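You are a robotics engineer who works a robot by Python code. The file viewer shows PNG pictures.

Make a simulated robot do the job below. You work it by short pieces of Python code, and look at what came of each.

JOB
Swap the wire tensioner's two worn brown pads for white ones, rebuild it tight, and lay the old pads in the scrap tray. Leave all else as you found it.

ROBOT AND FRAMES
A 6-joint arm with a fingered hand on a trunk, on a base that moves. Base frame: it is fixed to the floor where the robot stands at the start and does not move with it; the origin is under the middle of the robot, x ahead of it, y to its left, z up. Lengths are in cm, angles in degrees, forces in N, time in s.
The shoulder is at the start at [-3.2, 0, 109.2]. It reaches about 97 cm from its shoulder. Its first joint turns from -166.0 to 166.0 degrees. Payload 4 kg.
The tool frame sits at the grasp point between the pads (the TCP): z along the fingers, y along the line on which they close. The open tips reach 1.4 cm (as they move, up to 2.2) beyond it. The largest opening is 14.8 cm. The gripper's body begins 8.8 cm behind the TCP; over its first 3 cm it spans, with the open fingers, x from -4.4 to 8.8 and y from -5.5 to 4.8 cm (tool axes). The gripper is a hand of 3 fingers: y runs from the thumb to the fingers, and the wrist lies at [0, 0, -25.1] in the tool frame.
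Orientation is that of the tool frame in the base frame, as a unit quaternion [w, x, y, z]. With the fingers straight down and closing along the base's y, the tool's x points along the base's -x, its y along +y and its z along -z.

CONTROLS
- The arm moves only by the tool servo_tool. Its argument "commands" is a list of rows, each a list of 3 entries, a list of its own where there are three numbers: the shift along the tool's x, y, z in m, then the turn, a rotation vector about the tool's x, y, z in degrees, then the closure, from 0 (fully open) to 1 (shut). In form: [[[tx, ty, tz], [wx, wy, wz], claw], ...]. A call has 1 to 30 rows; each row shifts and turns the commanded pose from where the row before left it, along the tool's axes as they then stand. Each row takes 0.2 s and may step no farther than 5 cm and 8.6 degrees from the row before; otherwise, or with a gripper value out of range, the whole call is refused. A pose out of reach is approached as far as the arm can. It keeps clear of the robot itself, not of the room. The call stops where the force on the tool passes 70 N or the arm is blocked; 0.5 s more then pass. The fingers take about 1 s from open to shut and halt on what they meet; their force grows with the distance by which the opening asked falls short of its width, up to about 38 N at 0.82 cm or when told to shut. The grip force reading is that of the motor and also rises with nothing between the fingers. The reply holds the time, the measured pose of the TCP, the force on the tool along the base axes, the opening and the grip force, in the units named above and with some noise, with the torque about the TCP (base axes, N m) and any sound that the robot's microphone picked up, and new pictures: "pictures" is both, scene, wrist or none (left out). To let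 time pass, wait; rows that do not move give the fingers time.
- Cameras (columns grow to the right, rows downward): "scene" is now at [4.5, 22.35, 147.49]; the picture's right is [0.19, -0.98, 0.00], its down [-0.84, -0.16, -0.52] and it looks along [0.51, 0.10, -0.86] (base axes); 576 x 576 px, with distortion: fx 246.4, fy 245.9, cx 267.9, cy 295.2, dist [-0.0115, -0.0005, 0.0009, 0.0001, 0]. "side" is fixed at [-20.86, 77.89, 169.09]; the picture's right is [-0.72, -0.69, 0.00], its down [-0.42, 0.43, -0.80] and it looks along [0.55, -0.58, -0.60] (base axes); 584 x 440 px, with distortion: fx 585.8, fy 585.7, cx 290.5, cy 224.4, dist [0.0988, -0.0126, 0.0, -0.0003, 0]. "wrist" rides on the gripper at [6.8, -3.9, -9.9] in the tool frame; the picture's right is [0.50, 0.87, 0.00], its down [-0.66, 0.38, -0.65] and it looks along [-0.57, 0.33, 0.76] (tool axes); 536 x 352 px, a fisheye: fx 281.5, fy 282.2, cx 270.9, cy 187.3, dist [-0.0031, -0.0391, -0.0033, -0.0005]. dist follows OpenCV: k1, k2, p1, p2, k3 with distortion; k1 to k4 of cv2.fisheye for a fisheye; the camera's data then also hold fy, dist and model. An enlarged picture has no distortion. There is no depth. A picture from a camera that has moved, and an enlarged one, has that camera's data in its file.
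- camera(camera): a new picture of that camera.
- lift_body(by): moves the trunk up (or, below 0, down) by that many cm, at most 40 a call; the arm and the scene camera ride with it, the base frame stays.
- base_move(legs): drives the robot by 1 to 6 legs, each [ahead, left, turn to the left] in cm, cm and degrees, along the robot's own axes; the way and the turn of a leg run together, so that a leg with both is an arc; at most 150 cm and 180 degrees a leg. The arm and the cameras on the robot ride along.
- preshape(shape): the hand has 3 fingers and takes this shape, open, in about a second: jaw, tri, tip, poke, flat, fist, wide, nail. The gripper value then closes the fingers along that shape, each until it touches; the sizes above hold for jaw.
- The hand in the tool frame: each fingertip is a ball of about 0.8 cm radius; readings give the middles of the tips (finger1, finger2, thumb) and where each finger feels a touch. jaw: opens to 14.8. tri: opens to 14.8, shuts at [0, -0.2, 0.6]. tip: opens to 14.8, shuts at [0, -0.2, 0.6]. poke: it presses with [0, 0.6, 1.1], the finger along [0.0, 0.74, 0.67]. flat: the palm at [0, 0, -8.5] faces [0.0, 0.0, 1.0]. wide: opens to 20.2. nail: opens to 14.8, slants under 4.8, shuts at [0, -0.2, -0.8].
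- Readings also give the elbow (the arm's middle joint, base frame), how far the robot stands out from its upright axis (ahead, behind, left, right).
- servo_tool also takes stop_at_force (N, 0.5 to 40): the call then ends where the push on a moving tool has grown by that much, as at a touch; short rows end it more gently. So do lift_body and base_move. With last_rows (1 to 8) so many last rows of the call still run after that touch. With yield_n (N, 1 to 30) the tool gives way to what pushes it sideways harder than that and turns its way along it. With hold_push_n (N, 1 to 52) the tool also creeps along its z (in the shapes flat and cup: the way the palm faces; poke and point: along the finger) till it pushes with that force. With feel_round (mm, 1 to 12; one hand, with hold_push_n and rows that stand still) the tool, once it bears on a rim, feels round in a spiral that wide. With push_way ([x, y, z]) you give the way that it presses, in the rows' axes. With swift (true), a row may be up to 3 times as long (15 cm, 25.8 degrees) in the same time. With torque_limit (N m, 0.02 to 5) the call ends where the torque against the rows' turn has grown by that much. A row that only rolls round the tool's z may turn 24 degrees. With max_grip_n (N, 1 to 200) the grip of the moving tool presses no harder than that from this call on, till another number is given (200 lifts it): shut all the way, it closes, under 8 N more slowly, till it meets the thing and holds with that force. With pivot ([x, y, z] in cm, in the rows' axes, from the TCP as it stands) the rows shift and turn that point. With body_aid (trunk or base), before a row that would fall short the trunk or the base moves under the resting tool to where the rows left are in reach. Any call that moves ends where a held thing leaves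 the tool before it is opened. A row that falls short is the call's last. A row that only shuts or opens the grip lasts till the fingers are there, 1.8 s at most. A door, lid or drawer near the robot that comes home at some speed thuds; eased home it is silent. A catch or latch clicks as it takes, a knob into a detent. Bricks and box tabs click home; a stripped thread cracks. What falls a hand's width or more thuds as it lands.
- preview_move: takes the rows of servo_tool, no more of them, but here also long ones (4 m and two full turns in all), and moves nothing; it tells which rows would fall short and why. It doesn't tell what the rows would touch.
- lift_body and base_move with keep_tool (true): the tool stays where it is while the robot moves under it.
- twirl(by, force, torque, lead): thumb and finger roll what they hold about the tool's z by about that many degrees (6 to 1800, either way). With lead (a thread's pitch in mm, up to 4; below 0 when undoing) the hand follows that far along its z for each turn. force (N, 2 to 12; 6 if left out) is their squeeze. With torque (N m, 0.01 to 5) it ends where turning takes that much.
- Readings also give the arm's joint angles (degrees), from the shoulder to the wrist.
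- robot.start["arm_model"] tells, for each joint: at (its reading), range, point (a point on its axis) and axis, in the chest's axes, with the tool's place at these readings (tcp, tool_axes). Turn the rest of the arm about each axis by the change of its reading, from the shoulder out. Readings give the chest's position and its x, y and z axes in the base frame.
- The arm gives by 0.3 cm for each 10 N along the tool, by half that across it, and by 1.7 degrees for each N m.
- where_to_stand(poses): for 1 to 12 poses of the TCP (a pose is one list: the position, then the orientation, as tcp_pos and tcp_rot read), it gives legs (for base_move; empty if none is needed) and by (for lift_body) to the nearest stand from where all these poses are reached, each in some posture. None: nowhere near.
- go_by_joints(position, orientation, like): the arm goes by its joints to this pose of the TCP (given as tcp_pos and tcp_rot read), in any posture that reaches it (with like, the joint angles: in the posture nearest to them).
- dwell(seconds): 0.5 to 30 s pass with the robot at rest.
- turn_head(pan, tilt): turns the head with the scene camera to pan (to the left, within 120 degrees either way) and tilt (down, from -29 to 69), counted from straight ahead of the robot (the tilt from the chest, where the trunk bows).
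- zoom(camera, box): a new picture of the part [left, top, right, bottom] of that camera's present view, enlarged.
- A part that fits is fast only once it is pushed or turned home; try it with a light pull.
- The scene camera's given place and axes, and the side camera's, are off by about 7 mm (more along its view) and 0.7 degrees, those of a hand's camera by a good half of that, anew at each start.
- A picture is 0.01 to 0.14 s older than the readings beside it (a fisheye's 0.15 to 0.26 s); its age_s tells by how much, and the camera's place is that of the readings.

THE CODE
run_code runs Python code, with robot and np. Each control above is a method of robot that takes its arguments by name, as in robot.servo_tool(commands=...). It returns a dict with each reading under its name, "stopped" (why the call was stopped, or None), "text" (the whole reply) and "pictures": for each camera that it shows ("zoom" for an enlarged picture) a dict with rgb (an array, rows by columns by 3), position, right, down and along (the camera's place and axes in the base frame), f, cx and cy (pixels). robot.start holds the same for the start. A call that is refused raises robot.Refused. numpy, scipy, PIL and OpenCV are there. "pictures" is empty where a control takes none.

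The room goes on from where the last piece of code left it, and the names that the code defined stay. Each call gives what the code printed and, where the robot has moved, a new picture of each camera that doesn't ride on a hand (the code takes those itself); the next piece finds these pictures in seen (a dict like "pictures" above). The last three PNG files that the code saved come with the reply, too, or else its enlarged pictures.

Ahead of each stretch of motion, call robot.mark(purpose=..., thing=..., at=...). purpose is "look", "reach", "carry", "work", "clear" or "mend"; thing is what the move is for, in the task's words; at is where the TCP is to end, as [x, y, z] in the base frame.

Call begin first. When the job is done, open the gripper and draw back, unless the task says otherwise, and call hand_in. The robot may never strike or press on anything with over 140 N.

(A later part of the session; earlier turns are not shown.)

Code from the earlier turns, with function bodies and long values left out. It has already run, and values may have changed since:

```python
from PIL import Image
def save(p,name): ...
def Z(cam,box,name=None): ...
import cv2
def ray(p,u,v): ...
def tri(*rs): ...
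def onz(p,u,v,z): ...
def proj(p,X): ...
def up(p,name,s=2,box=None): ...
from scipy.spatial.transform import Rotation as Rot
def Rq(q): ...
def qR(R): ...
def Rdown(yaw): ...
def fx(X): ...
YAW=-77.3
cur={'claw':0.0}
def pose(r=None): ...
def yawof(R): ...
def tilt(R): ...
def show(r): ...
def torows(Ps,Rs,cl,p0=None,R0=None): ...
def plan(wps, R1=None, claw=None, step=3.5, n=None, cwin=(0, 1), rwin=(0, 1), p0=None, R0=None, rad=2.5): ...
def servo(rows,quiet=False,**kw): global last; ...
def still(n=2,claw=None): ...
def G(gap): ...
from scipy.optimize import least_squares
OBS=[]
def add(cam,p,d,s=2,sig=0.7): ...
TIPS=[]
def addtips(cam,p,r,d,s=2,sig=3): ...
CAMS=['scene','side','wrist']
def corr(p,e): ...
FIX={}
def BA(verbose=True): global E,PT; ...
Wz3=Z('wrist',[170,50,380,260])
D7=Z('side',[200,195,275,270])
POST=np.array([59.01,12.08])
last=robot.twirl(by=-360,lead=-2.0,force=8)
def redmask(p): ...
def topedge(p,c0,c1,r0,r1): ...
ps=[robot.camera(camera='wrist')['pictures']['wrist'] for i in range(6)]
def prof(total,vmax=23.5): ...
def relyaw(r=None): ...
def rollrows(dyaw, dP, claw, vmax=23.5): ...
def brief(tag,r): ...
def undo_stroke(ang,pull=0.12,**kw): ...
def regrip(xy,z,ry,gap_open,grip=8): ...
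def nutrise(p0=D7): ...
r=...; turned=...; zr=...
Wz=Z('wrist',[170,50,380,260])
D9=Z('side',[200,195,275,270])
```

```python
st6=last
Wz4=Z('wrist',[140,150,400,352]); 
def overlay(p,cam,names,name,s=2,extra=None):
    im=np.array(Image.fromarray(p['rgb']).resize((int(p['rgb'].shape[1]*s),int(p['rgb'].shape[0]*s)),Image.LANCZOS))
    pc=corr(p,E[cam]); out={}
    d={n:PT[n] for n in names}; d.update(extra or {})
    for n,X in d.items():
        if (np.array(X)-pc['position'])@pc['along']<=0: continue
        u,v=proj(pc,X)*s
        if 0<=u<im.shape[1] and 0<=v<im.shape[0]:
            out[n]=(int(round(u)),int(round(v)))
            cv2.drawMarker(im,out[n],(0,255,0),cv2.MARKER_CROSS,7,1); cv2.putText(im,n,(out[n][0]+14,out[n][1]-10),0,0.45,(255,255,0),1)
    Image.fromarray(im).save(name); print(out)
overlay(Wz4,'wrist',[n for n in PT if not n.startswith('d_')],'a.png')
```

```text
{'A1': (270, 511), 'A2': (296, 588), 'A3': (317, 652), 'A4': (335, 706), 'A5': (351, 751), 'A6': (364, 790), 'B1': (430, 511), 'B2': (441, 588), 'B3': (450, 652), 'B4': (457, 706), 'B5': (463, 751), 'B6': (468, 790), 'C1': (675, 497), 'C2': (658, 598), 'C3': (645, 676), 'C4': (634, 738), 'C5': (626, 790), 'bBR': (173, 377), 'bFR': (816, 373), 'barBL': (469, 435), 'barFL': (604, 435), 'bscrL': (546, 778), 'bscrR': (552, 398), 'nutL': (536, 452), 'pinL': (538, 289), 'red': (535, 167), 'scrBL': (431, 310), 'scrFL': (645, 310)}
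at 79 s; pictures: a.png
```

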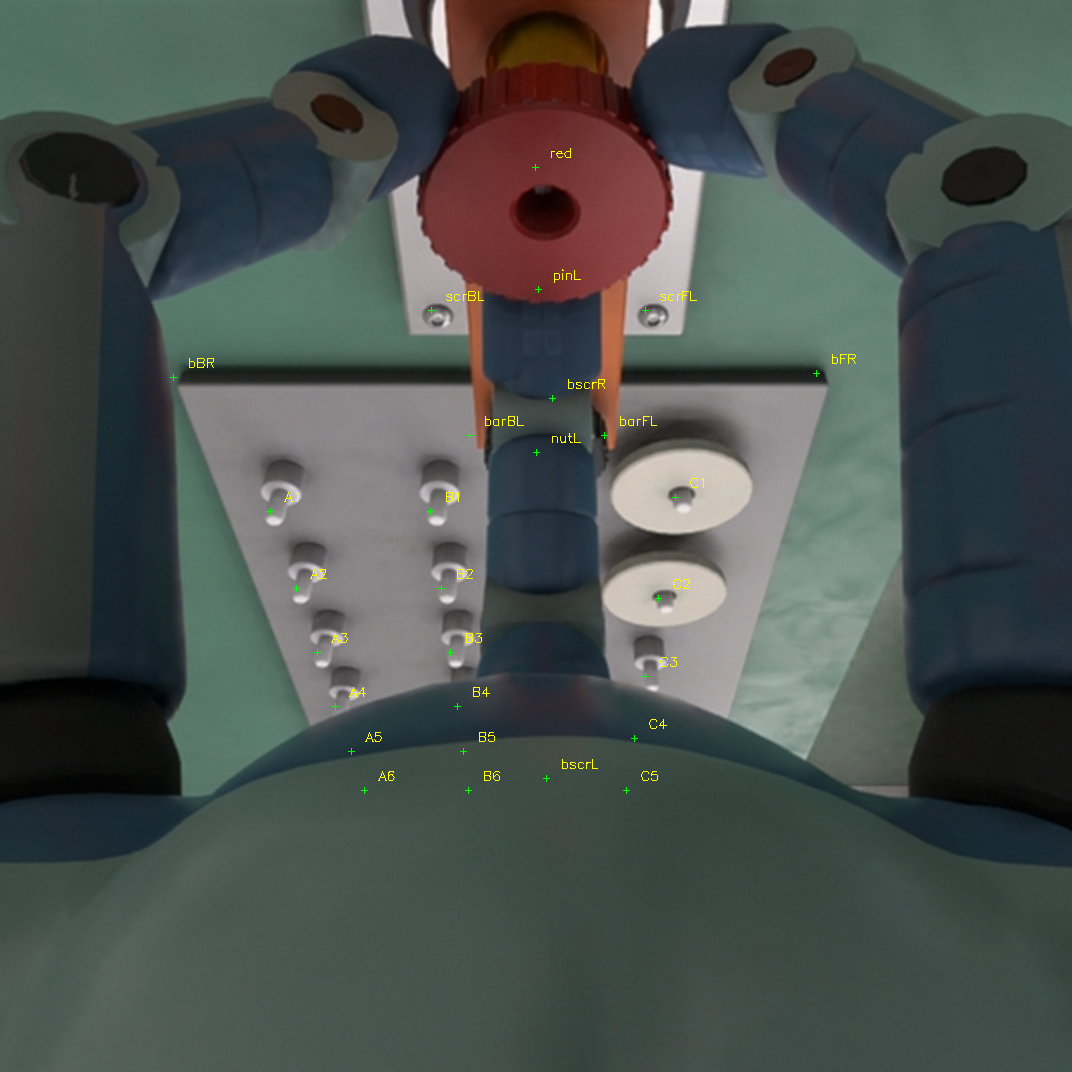

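```python
add('wrist',Wz4,{'A1':(275,520),'A2':(301,598),'A3':(322,663),'B1':(437,520),'B2':(448,599),'B3':(456,663),'C1':(683,507),'C2':(666,608),'C3':(653,686),'scrBL':(437,318),'scrFL':(653,318),'bBR':(179,384),'bFR':(828,383)},sig=0.8)
add('wrist',Wz3,{'red':(522,652),'pinL':(797,64),'pinR':(335,763),'nutR':(222,987),'barFR':(110,922)},sig=1.0)
FIX['red']=(np.array([59.0,12.1,np.nan]),0.04)
def BA(verbose=True,showp=None):
    global E,PT,NU
    names=sorted({o[2] for o in OBS if sum(1 for q in OBS if q[2]==o[2])>=2})
    X0=np.array([PT[n] if n in PT else tri(*[ray(o[1],o[3],o[4]) for o in OBS if o[2]==n])[0] for n in names])
    idx={n:i for i,n in enumerate(names)}
    keys=sorted({tuple(o[1]['position']) for o in OBS if o[0]=='wrist'}); nk=len(keys)
    groups=[[n for n in names if n[0] in 'ABC' and len(n)==2],['pinL','pinR'],['nutL','nutR'],['scrBL','scrFL','scrFR'],['barFL','barBL','barFR'],['bscrL','bscrR']]
    b=20+6*nk
    def res(x):
        e=x[:18].reshape(3,6); off=x[18:20]; nu=x[20:b].reshape(-1,6); X=x[b:].reshape(-1,3); out=[]
        cache={}
        for c,p,n,u,v,s in OBS:
            if n not in idx: continue
            key=(c,p['f'],p['cx'],tuple(p['position']))
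            if key not in cache: cache[key]=corr(p,e[CAMS.index(c)]+(nu[keys.index(key[3])] if c=='wrist' else 0))
            out+=list((proj(cache[key],X[idx[n]])-[u,v])/s)
        for c,p,P,R,t,u,v,s in TIPS:
            tt=t.copy(); tt[:2]-=off[0]*t[:2]/np.linalg.norm(t[:2]); tt[2]+=off[1]
            out+=list((proj(corr(p,e[CAMS.index(c)]),P+R.apply(tt))-[u,v])/s)
        for g in groups:
            z=np.array([X[idx[n],2] for n in g]); out+=list((z-z.mean())/0.02)
        for n,(xyz,s) in FIX.items():
            out+=[(X[idx[n],k]-xyz[k])/s for k in range(3) if np.isfinite(xyz[k])]
        out+=list(e[0]/[.45,.45,.8,.45,.45,.45])+list(e[1]/[.45,.45,.8,.45,.45,.45])+list(e[2]/[.25,.25,.4,.25,.25,.25])+list(off/0.2)+list((nu/[.05,.05,.05,.13,.13,.13]).ravel())
        return np.array(out)
    s=least_squares(res,np.r_[E['scene'],E['side'],E['wrist'],np.zeros(2+6*nk),X0.ravel()],loss='soft_l1',f_scale=2,max_nfev=15)
    E=dict(zip(CAMS,s.x[:18].reshape(3,6))); PT={n:s.x[b:].reshape(-1,3)[i] for n,i in idx.items()}; NU=s.x[20:b].reshape(-1,6)
    cov=np.linalg.inv(s.jac.T@s.jac); sd=np.sqrt(np.diag(cov))
    if verbose:
        print('rms',np.sqrt(np.mean(s.fun**2)),'off',s.x[18:20].round(2)); print(NU.round(2))
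        for c in CAMS: print(c,E[c].round(2))
        for n in (showp or names): print(n,PT[n].round(2),fx(PT[n]),sd[b+3*idx[n]:b+3+3*idx[n]].round(2))
KEY=['A1','A2','B1','B2','B3','C1','C2','C3','red','nutL','nutR','pinL','pinR','barFL','barBL','barFR','scrFL','bBR','bFR']
BA(showp=KEY)
```

```text
rms 0.6499242570630901 off [-0.18  0.15]
[[-0.02  0.08 -0.08 -0.39 -0.03 -0.1 ]
 [-0.09 -0.01  0.03  0.03 -0.11  0.04]
 [ 0.04 -0.04  0.06  0.03  0.04  0.08]
 [-0.03  0.    0.01  0.06 -0.08  0.01]]
scene [-0.33  0.07  0.32  0.42 -0.45 -0.15]
side [ 0.12  0.02  0.32 -0.16 -0.19 -0.06]
wrist [ 0.03  0.19 -0.84 -0.35 -0.14  0.13]
A1 [64.06 34.79 82.76] [70.14 19.85 82.76] [0.05 0.04 0.19]
A2 [62.84 40.23 82.75] [70.14 25.43 82.75] [0.06 0.05 0.19]
B1 [58.25 33.49 82.75] [64.18 19.86 82.75] [0.05 0.04 0.19]
B2 [57.01 38.92 82.76] [64.17 25.44 82.76] [0.05 0.04 0.19]
B3 [55.79 44.38 82.76] [64.19 31.03 82.76] [0.05 0.05 0.19]
C1 [49.68 30.73 82.75] [55.22 19.06 82.75] [0.05 0.04 0.19]
C2 [48.11 37.76 82.75] [55.23 26.26 82.75] [0.05 0.04 0.19]
C3 [46.51 44.77 82.75] [55.22 33.45 82.75] [0.05 0.05 0.19]
red [59.01 12.12 90.46] [60.23 -1.15 90.46] [0.03 0.03 0.18]
nutL [56.89 21.59 88.59] [60.25  8.55 88.59] [0.05 0.03 0.19]
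nutR [61.12  2.64 88.59] [ 60.2  -10.87  88.59] [0.04 0.04 0.19]
pinL [57.76 17.7  86.99] [60.24  4.56 86.99] [0.04 0.03 0.19]
pinR [60.23  6.57 86.98] [60.21 -6.83 86.98] [0.04 0.04 0.19]
barFL [54.78 22.66 86.94] [58.42 10.06 86.94] [0.05 0.04 0.19]
barBL [58.28 23.41 86.94] [62.   10.03 86.94] [0.05 0.03 0.19]
barFR [59.67  0.82 86.93] [ 58.39 -12.32  86.93] [0.05 0.05 0.19]
scrFL [53.03 23.1  81.34] [56.81 10.87 81.34] [0.04 0.04 0.19]
bBR [68.   30.63 80.51] [73.07 14.94 80.51] [0.06 0.04 0.2 ]
bFR [45.82 25.62 80.47] [50.33 14.92 80.47] [0.05 0.04 0.19]
at 79 s; pictures: none, as the robot has not moved
```

```python
A1=PT['A1'].copy()
robot.mark(purpose='carry',thing='red nut',at=[A1[0],A1[1],82.8])
p,R=pose()
rows=plan([[p[0],p[1],95.2],[A1[0],A1[1],92],[A1[0],A1[1],85.4]],R1=Rdown(YAW+60),step=3.5,n=19,rwin=(0.08,0.95))
r=servo(rows); st7=r
Wz5=Z('wrist',[170,20,380,230]); overlay(Wz5,'wrist',KEY,'a.png')
D10=Z('side',[110,245,190,325]); overlay(D10,'side',KEY,'b.png')
```

```text
t 83.4 p [64.3, 34.98, 85.26] yaw -17.2 tilt [0.26 0.19] F [0.0, 0.7, -0.6] T [-0.01, 0.0, -0.02] gap 3.01 gf 7.8 stop None
     {'fingertips': [[2.03, 1.23, 0.6], [-2.18, 1.19, 0.62], [0.0, -2.4, 0.56]], 'touch': [[1.49, 1.02, 0.58], [-1.55, 0.9, 0.58], [-0.1, -1.72, 0.62]], "joints allow a turn about the tool's z of": [200.0, -140.0]} j [-26.1, 38.8, 0.0, 87.8, -5.7, 45.0, -30.3]
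{'A1': (505, 669), 'A2': (930, 668), 'B1': (503, 142), 'bBR': (202, 751)}
{'A1': (489, 529), 'A2': (279, 710), 'B1': (729, 645), 'B2': (523, 834), 'C1': (1137, 801), 'barBL': (1130, 216), 'bBR': (566, 410)}
at 83 s; pictures: scene, side, a.png, b.png
```

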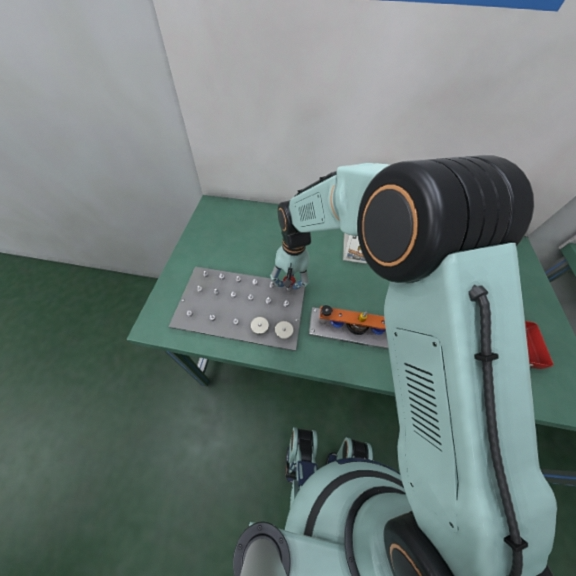

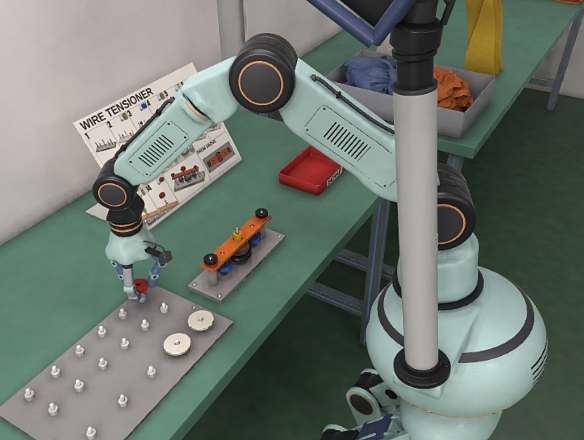

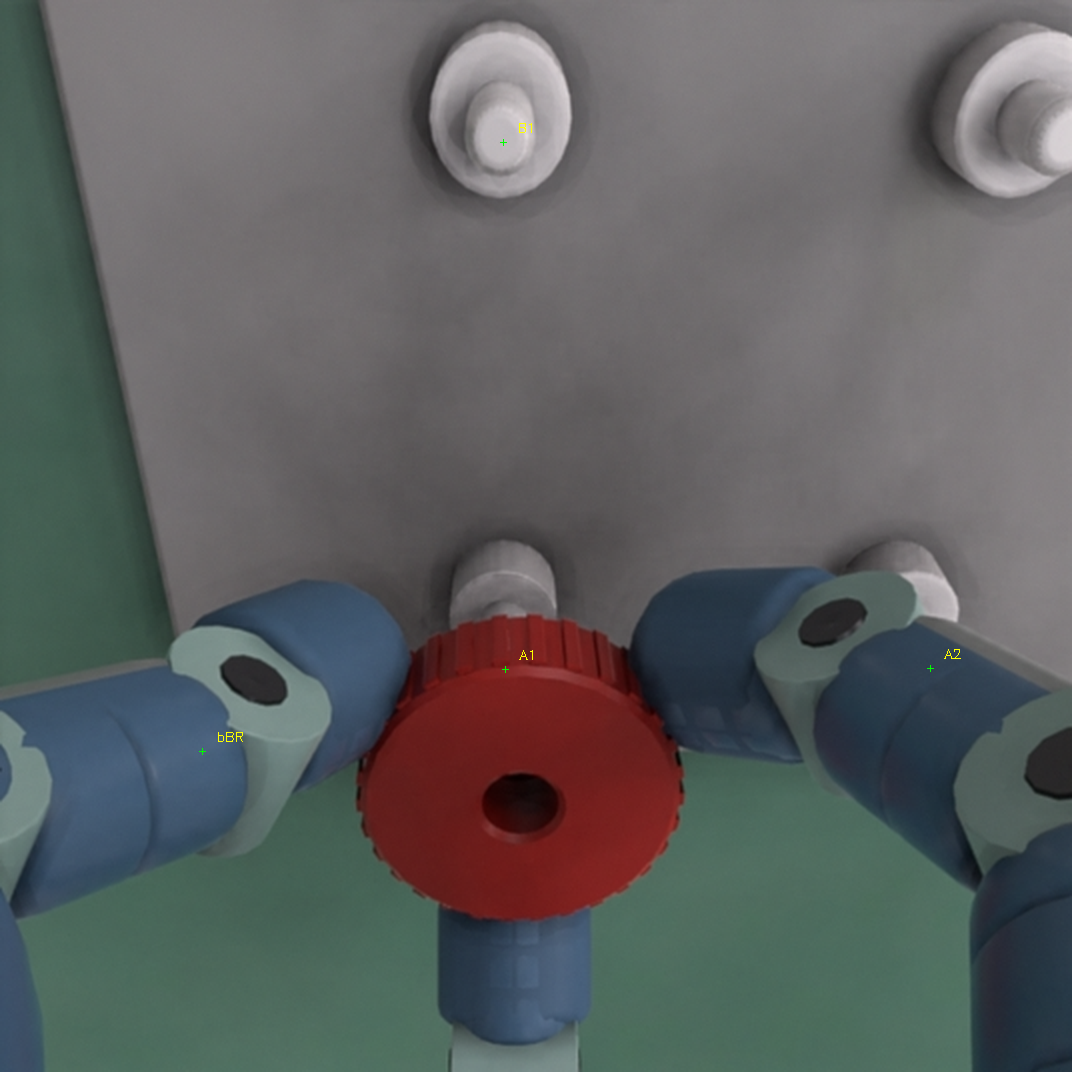

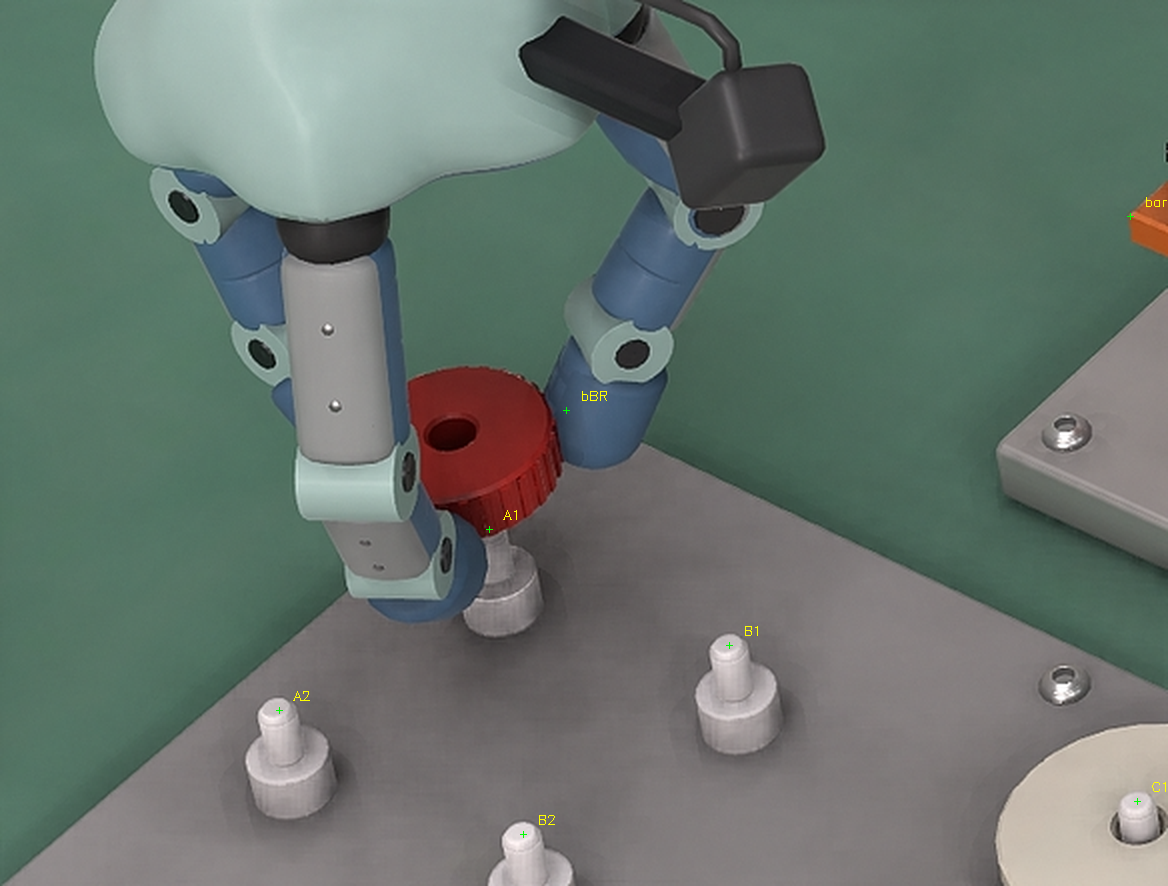

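```python
def cray(p,cam,u,v,s=2): return ray(corr(p,E[cam]),u/s,v/s)
def intool(X,r=None):
    p,R=pose(r); return R.inv().apply(np.array(X)-p).round(2)
X,e=tri(cray(Wz5,'wrist',523,807),cray(D10,'side',451,433)); print(X,e,intool(X), X-pose()[0])
X,e=tri(cray(Wz5,'wrist',499,137),cray(D10,'side',729,645)); print(X,e,PT['B1'])
p,R=pose()
for z in (0,0.2,0.4,1.4): print(z,proj(corr(Wz5,E['wrist']),p+R.apply([0,0,z]))*2, proj(corr(D10,E['side']),p+R.apply([0,0,z]))*2)
```

```text
[64.25762625 35.04695193 85.2984722 ] [0.025909049768095733, 0.02590904976804785] [ 0.06  0.05 -0.04] [-0.04237375  0.06695193  0.0384722 ]
[58.22950816 33.46013595 82.74751248] [0.026286878732199537, 0.026286878732214896] [58.2469626  33.48875742 82.75219501]
0 [516.31088642 804.49848757] [451.94456096 430.64862042]
0.2 [516.2599886  794.02961123] [453.56360924 438.48378072]
0.4 [516.21018492 783.78578259] [455.17945245 446.30343055]
1.4 [515.97640682 735.70132311] [463.21092398 485.17062678]
at 83 s; pictures: none, as the robot has not moved
```

```python
def lower(xy,zfast,zend,f=3.0,dz=0.15,R1=None,nfast=None,**kw):
    p,R=pose(); R1=R1 or Rdown(yawof(R))
    Ps=[];Rs=[]
    if p[2]>zfast+0.05:
        n=nfast or max(2,int(np.ceil((p[2]-zfast)/0.45)))
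        for i in range(1,n+1):
            a=min(1,i/max(1,n-1))
            Ps.append(np.r_[p[:2]+(np.array(xy)-p[:2])*a,p[2]+(zfast-p[2])*i/n]); Rs.append(R1)
        z0=zfast
    else: z0=p[2]
    m=int(np.ceil((z0-zend)/dz))
    for i in range(1,m+1): Ps.append(np.r_[xy,z0+(zend-z0)*i/m]); Rs.append(R1)
    rows=torows(Ps,Rs,[cur['claw']]*len(Ps))
    return servo(rows[:30],stop_at_force=f,**kw)
r=lower([64.08,34.74],84.3,82.2)
Wz6=Z('wrist',[170,50,380,260]); up(Wz6,'a.png',1.5)
D11=Z('side',[110,245,190,325]); up(D11,'b.png',1.5)
```

```text
t 86.5 p [63.92, 34.72, 83.28] yaw -17.0 tilt [-0.11  0.02] F [-0.5, -0.7, 1.9] T [0.01, 0.0, -0.02] gap 3.03 gf 8.1 stop stopped in row 13: the force on the tool changed by as much as was asked; the commanded pose now lies on the row's line, as far along as the tool got
     {'fingertips': [[2.03, 1.23, 0.6], [-2.18, 1.19, 0.62], [0.0, -2.16, 0.42]], 'touch': [[1.47, 0.98, 0.67], [-1.64, 1.06, 0.6], [-0.02, -1.75, 0.61]], "joints allow a turn about the tool's z of": [200.0, -140.0], 'stopped in row 13': "the force on the tool changed by as much as was asked; the commanded pose now lies on the row's line, as far along as the tool got"} j [-25.9, 40.7, 0.0, 88.1, -5.6, 43.2, -30.4]
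at 86 s; pictures: scene, side, a.png, b.png
```

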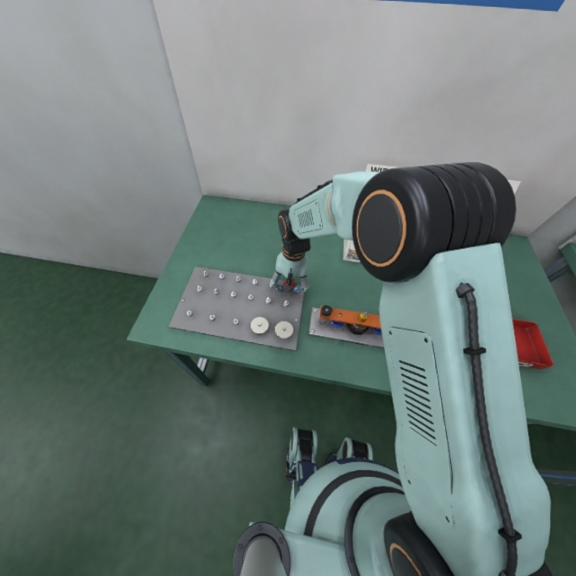

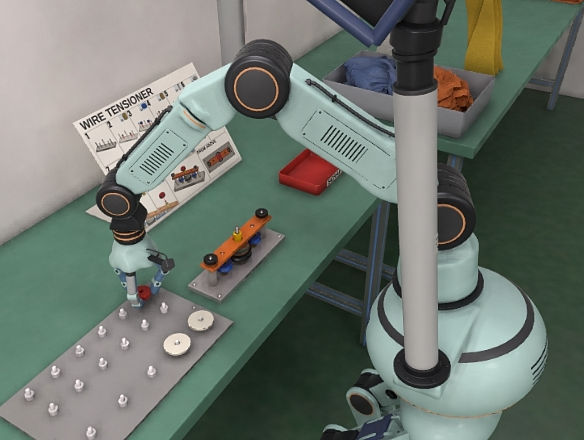

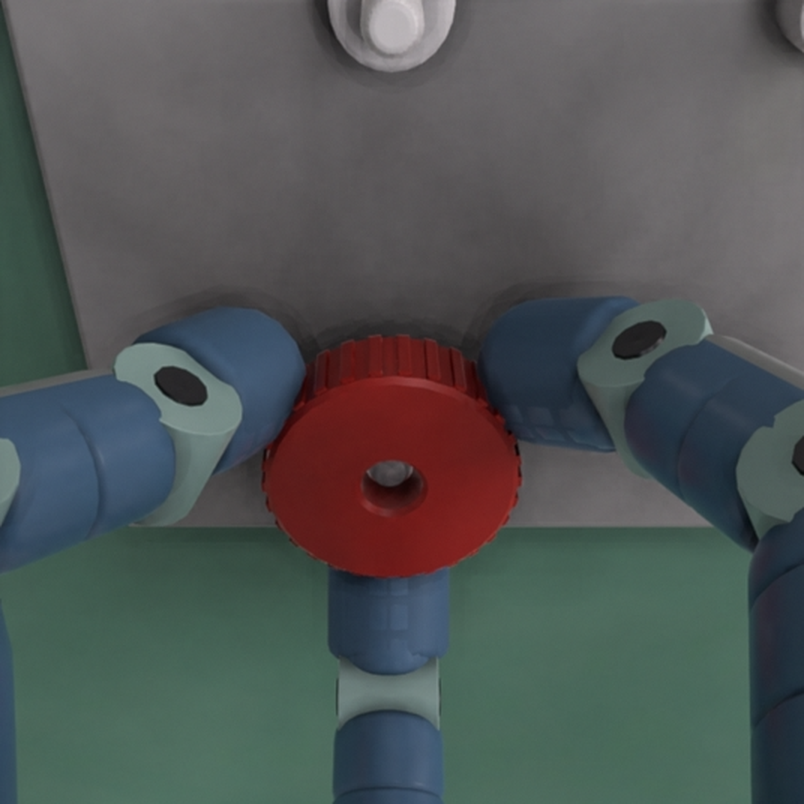

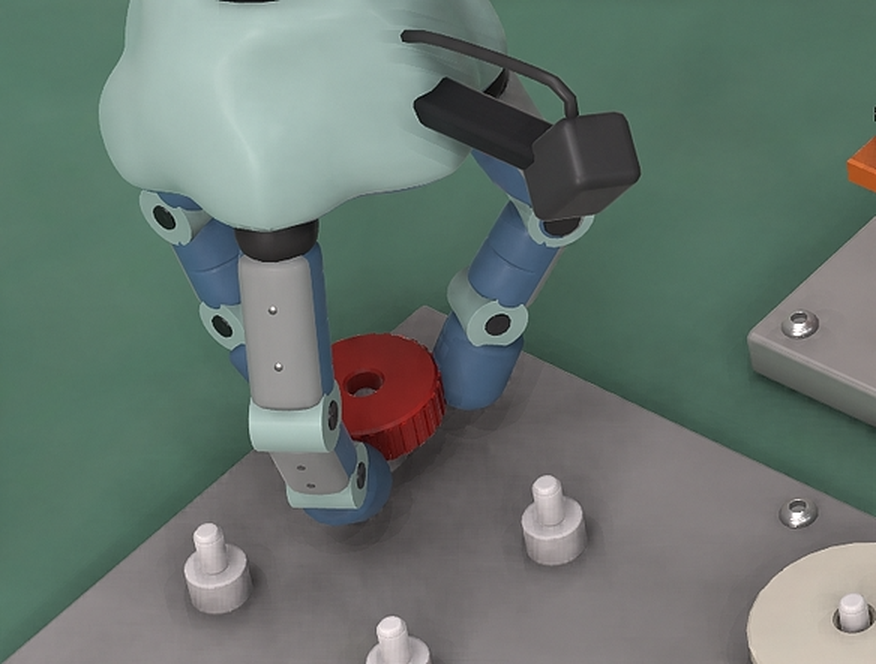

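```python
def handerr(p,name,u,v,s=2):
    # how far the true hand is from the reading, judged from a known point seen by the wrist camera
    o,d=cray(p,'wrist',u,v,s); X=o+d*(PT[name][2]-o[2])/d[2]; return (PT[name]-X)[:2].round(3)
print(handerr(Wz5,'B1',499,137),handerr(Wz6,'B1',391,25,1.5))
X,e=tri(cray(Wz6,'wrist',394,487,1.5),cray(D11,'side',364,384,1.5)); print(X,e,intool(X),A1)
Dz=Z('side',[128,275,158,305]); up(Dz,'b.png',1.5)
```

```text
[0.034 0.05 ] [ 0.032 -0.011]
[63.90712442 34.84550118 83.31515363] [0.02140409097076949, 0.021404090970753208] [ 0.05  0.12 -0.04] [64.05518534 34.78625947 82.75591812]
at 86 s; pictures: b.png
```

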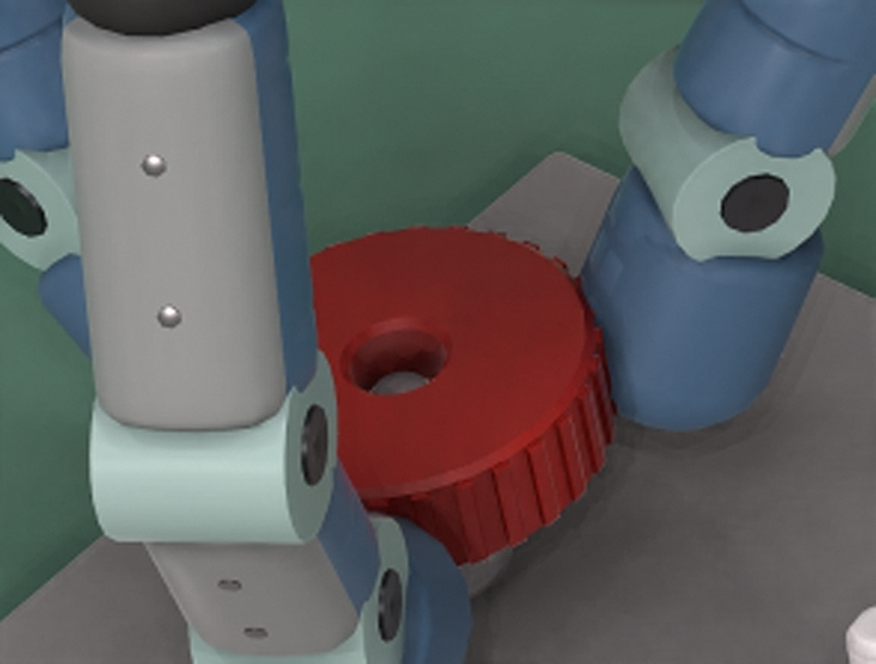

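```python
r=lower([64.05,34.72],83.1,82.3,f=3.5,dz=0.12)
Wz6=Z('wrist',[170,50,380,260]); up(Wz6,'a.png',1.5)
Dz=Z('side',[122,270,162,310]); up(Dz,'b.png',1.5)
```

```text
t 87.7 p [63.94, 34.72, 83.26] yaw -17.0 tilt [-0.11  0.02] F [0.1, -0.4, 1.1] T [0.0, 0.01, 0.01] gap 3.04 gf 8.5 stop stopped in row 3: the force on the tool changed by as much as was asked; the commanded pose now lies on the row's line, as far along as the tool got
     {'fingertips': [[2.03, 1.23, 0.6], [-2.18, 1.19, 0.62], [0.0, -2.16, 0.42]], 'touch': [[1.52, 1.0, 0.62], [-1.52, 1.21, 0.59], [-0.01, -1.75, 0.59]], "joints allow a turn about the tool's z of": [200.0, -140.0], 'stopped in row 3': "the force on the tool changed by as much as was asked; the commanded pose now lies on the row's line, as far along as the tool got"} j [-25.9, 40.7, 0.0, 88.0, -5.6, 43.2, -30.5]
at 88 s; pictures: scene, side, a.png, b.png
```

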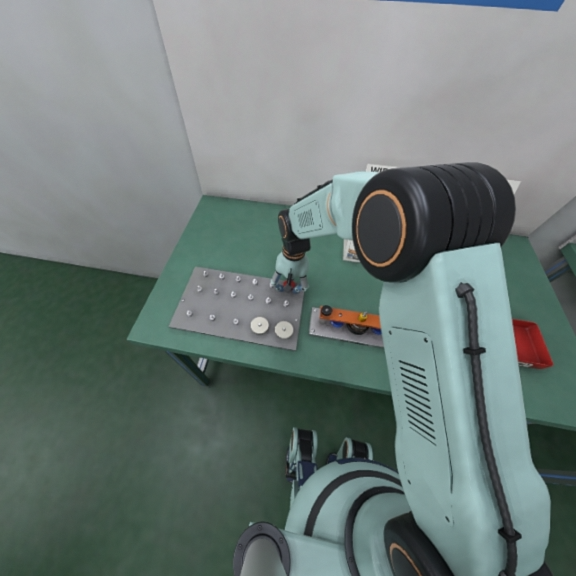

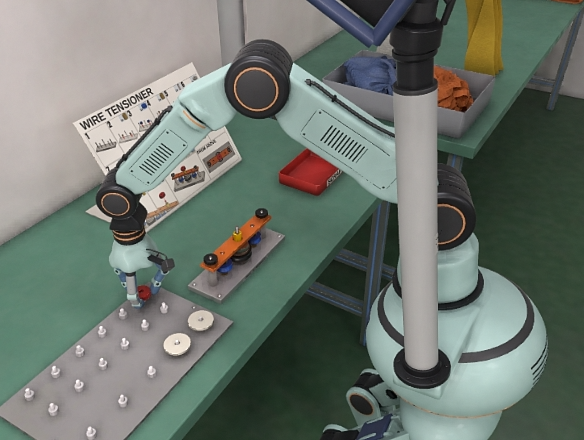

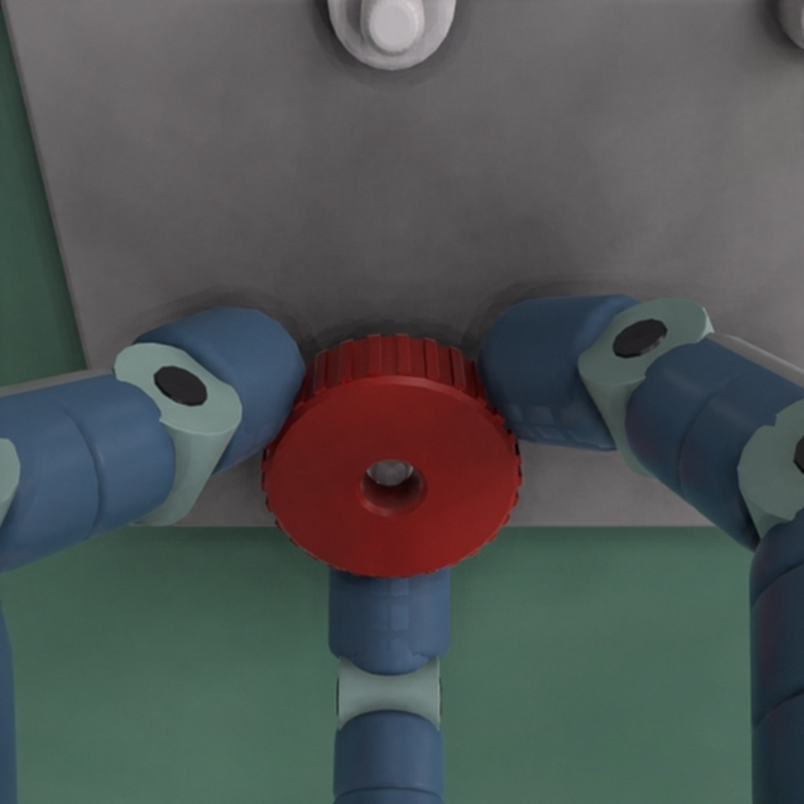

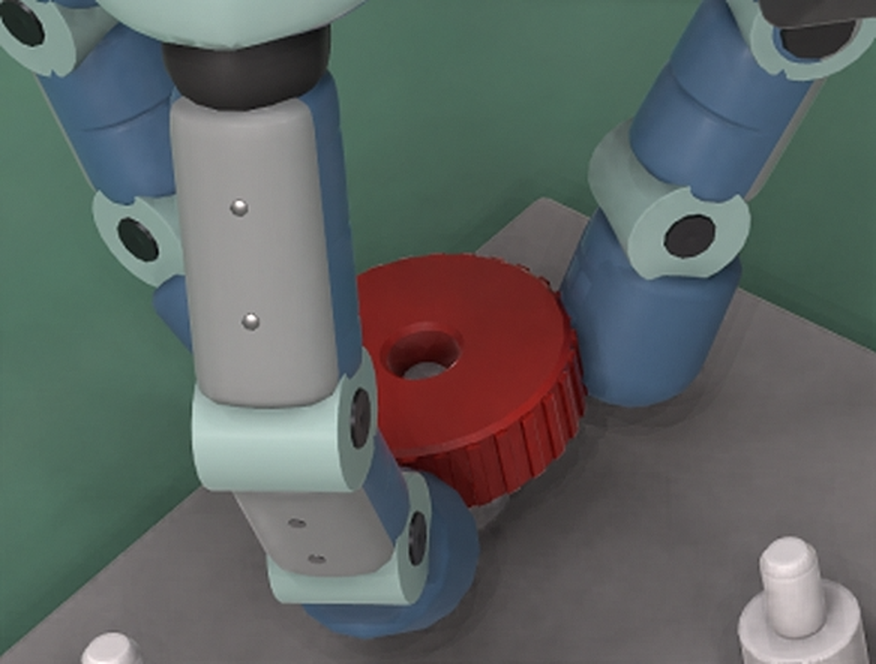

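```python
PARK={'red':(np.array([63.97,34.74]),83.27)}
CMD={'p':pose()[0],'R':pose()[1]}; LOG=[]
def compose(p,R,rows):
    for t,w,c in rows:
        p=p+R.apply(np.array(t)*100); R=R*Rot.from_rotvec(w,degrees=True)
    return p,R
def servo(rows,quiet=False,k=0.5,**kw):
    global last
    r=robot.servo_tool(commands=rows,**kw); last=r; cur['claw']=rows[-1][2]
    pm,Rm=pose(r)
    if r['stopped'] or 'hold_push_n' in kw or 'yield_n' in kw:
        CMD['p'],CMD['R']=pm,Rm; res=None
    else:
        p,R=compose(CMD['p'],CMD['R'],rows); res=(pm-p).round(2); rr=(Rm*R.inv()).as_rotvec(degrees=True)
        LOG.append((p,res,rr.round(2),r['contact_force']))
        CMD['p']=p+k*(pm-p); CMD['R']=Rot.from_rotvec(k*rr,degrees=True)*R
    if not quiet:
        print('t',r['time'],'p',r['tcp_pos'],'ry %.1f'%relyaw(r),'tilt',tilt(Rm),'res',res,'F',r.get('mean force',r['contact_force']),'T',r['torque'],'gap',r['finger_gap'],'gf',r['grasp_force'],'j',r['joint angles'])
        if 'touch' in r: print('    touch',r['touch'],'tips',r['fingertips'])
        if r['stopped']: print('    STOP',r['stopped'][:70])
        for kk in r:
            if 'sound' in kk or 'hear' in kk: print('    ',kk,r[kk])
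    return r
_plan=plan
def plan(wps,**kw):
    kw.setdefault('p0',CMD['p']); kw.setdefault('R0',CMD['R']); return _plan(wps,**kw)
def RY(a): return Rdown(YAW+a)
robot.mark(purpose='clear',thing='red nut',at=[63.97,34.74,86])
r=servo(still(1,G(4.6)))
robot.mark(purpose='reach',thing='yellow sleeve',at=[59.0,12.1,88.7])
p=CMD['p']
r=servo(plan([[p[0],p[1],88],[59.0,17,94],[59.0,12.1,94],[59.0,12.1,90.2]],R1=RY(0),claw=G(3.2),step=3.5,cwin=(0.3,0.8),rwin=(0.12,0.9)))
Wz=Z('wrist',[170,20,380,230]); overlay(Wz,'wrist',KEY,'a.png')
Dz=Z('side',[200,195,275,270]); up(Dz,'b.png')
```

```text
t 88.6 p [63.85, 34.65, 83.28] ry 60.3 tilt [-0.11  0.02] res [-0.09 -0.07  0.02] F [-0.25, -0.15, 0.56] T [-0.03, 0.01, 0.0] gap 4.59 gf 0.1 j [-25.9, 40.8, 0.0, 88.0, -5.6, 43.2, -30.5]
t 91.8 p [58.97, 12.15, 90.23] ry -0.4 tilt [ 0.18 -0.14] res [-0.03  0.05  0.03] F [0.4, 0.2, 0.4] T [0.01, 0.01, -0.02] gap 3.11 gf 0.0 j [-5.5, 15.7, 0.0, 121.0, -2.0, 34.1, 7.5]
{'red': (506, 826), 'pinL': (767, 262), 'pinR': (335, 926)}
at 92 s; pictures: scene, side, a.png, b.png
```

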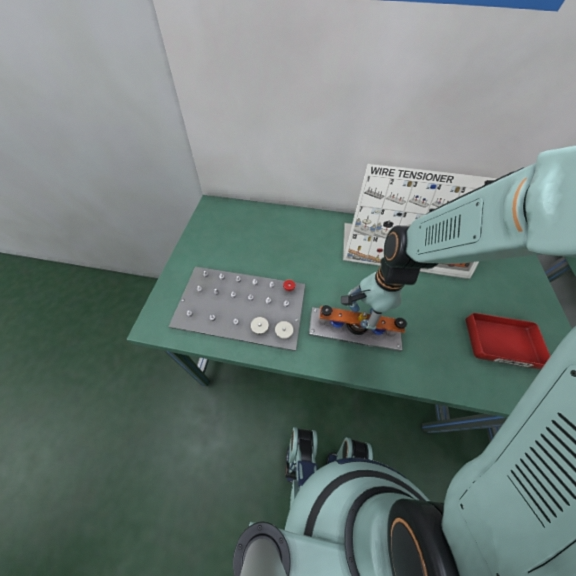

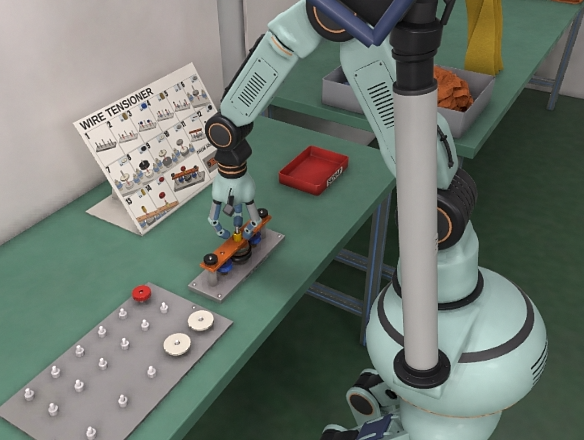

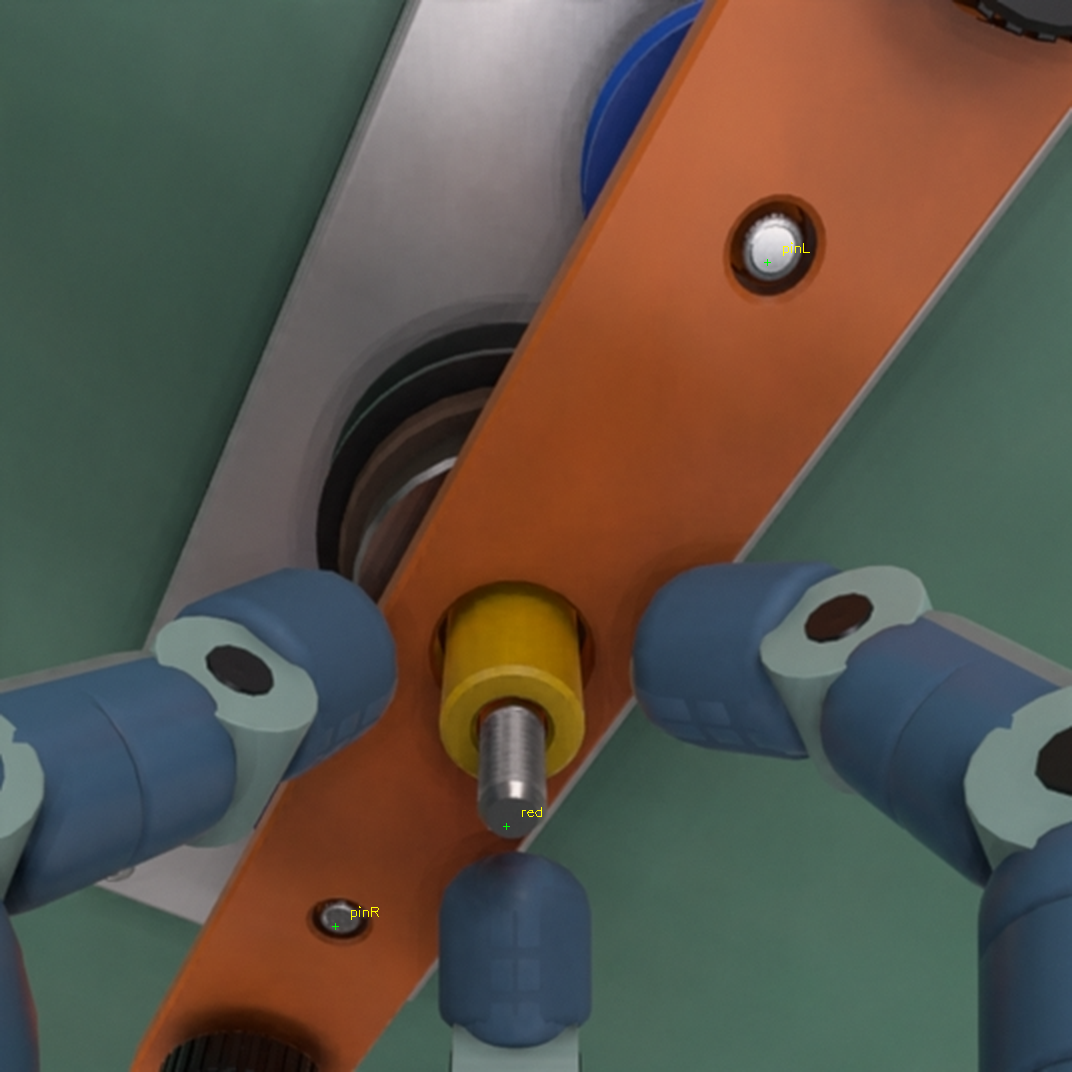

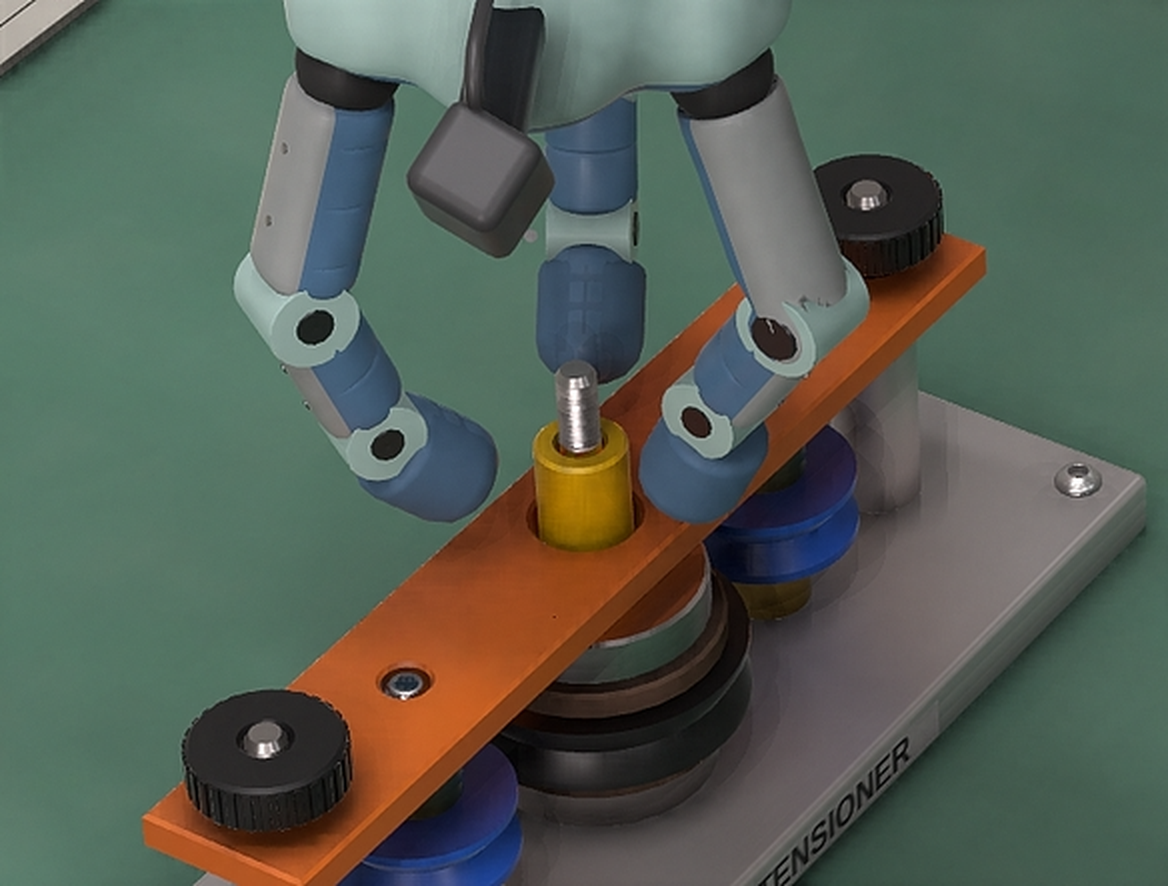

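```python
POST=np.array([59.01,12.11])
r=servo(plan([[POST[0],POST[1],88.7]],R1=RY(0),claw=G(2.6),n=4)+still(1,1.0)+still(2,1.0),max_grip_n=8)
Wz=Z('wrist',[170,50,380,260]); up(Wz,'a.png',1.5)
Dz=Z('side',[200,195,275,270]); up(Dz,'b.png',1.5)
```

```text
t 94.2 p [58.9, 12.07, 88.78] ry -0.4 tilt [ 0.02 -0.16] res [-0.11 -0.04  0.08] F [-2.12, -0.37, 4.5] T [-0.03, 0.08, 0.04] gap 1.9 gf 7.9 j [-5.4, 17.6, 0.0, 121.3, -2.0, 32.1, 7.5]
    touch [[0.82, 0.61, 0.36], [-0.68, 0.55, 0.34], [0.08, -0.74, 0.54]] tips [[1.23, 0.66, 0.36], [-1.29, 0.68, 0.44], [-0.03, -1.38, 0.51]]
at 94 s; pictures: scene, side, a.png, b.png
```

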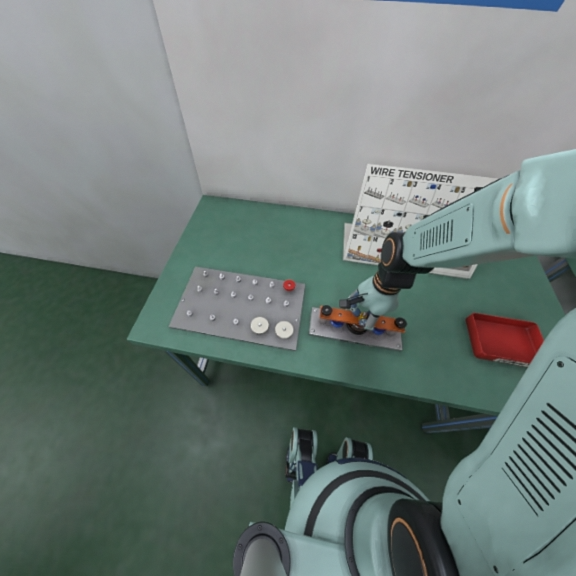

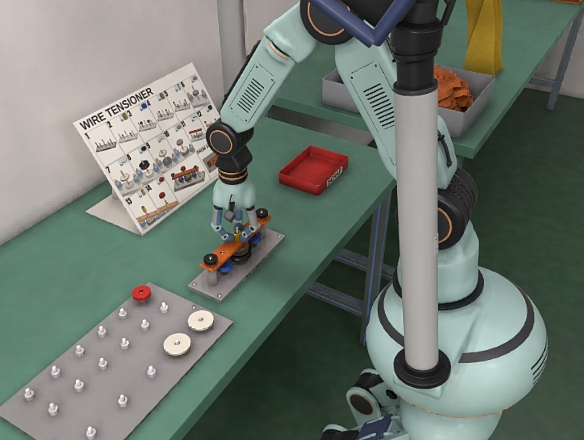

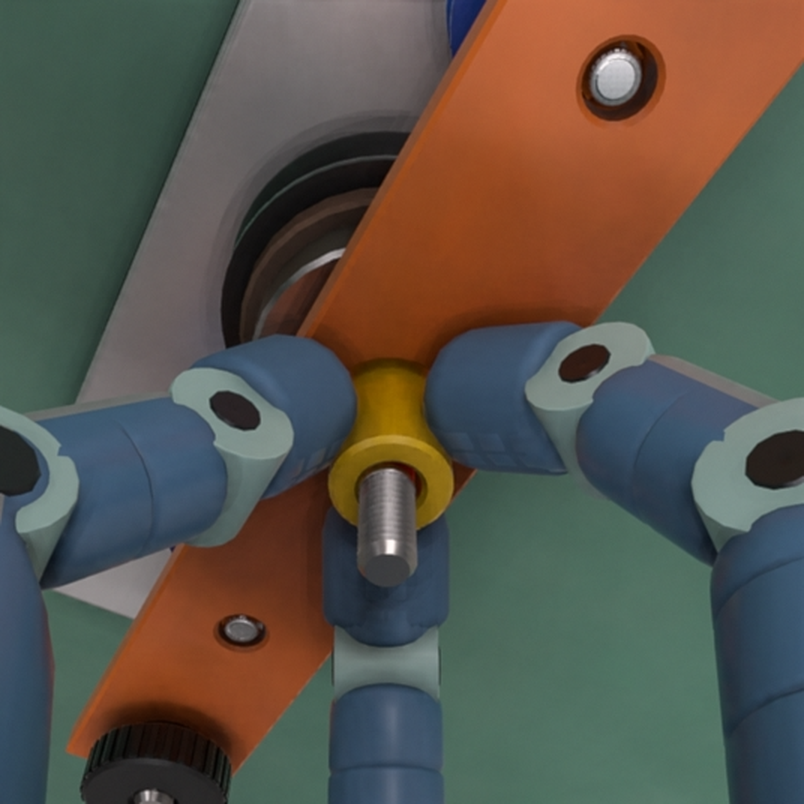

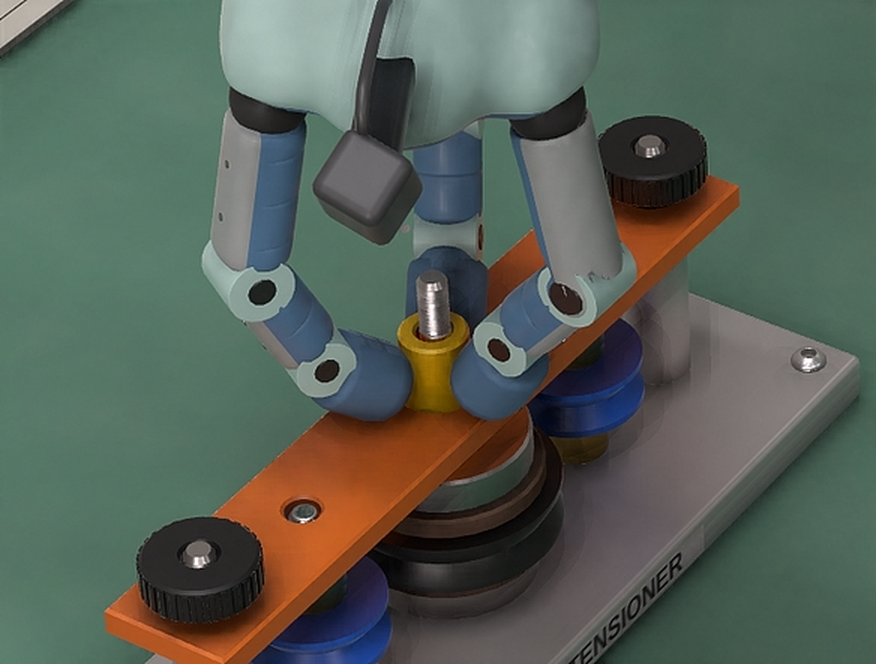

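```python
A2=PT['A2'].copy()
robot.mark(purpose='carry',thing='yellow sleeve',at=[A2[0],A2[1],85.0])
r=servo(plan([[POST[0],POST[1],97.0],[A2[0],A2[1],94],[A2[0],A2[1],88.0]],R1=RY(-60),step=3.3,rwin=(0.3,0.92),n=20))
Wz=Z('wrist',[170,20,380,230]); overlay(Wz,'wrist',KEY,'a.png')
Dz=Z('side',[85,250,165,330]); overlay(Dz,'side',KEY,'b.png')
```

```text
t 98.5 p [62.88, 40.27, 87.99] ry -59.8 tilt [ 0.26 -0.02] res [ 0.04  0.04 -0.01] F [0.0, 0.1, -0.6] T [-0.04, 0.0, -0.02] gap 1.78 gf 8.0 j [-31.2, 40.1, 0.0, 80.5, -6.2, 51.5, 94.5]
    touch [[0.79, 0.63, 0.48], [-0.75, 0.46, 0.51], [-0.01, -0.75, 0.48]] tips [[1.23, 0.66, 0.36], [-1.28, 0.68, 0.56], [0.04, -1.27, 0.45]]
{'A1': (667, 843), 'A2': (509, 594), 'B1': (386, 962), 'B2': (196, 759), 'bBR': (886, 877)}
{'A1': (761, 475), 'A2': (551, 656), 'B1': (1001, 591), 'B2': (795, 780), 'bBR': (839, 356)}
at 99 s; pictures: scene, side, a.png, b.png
```

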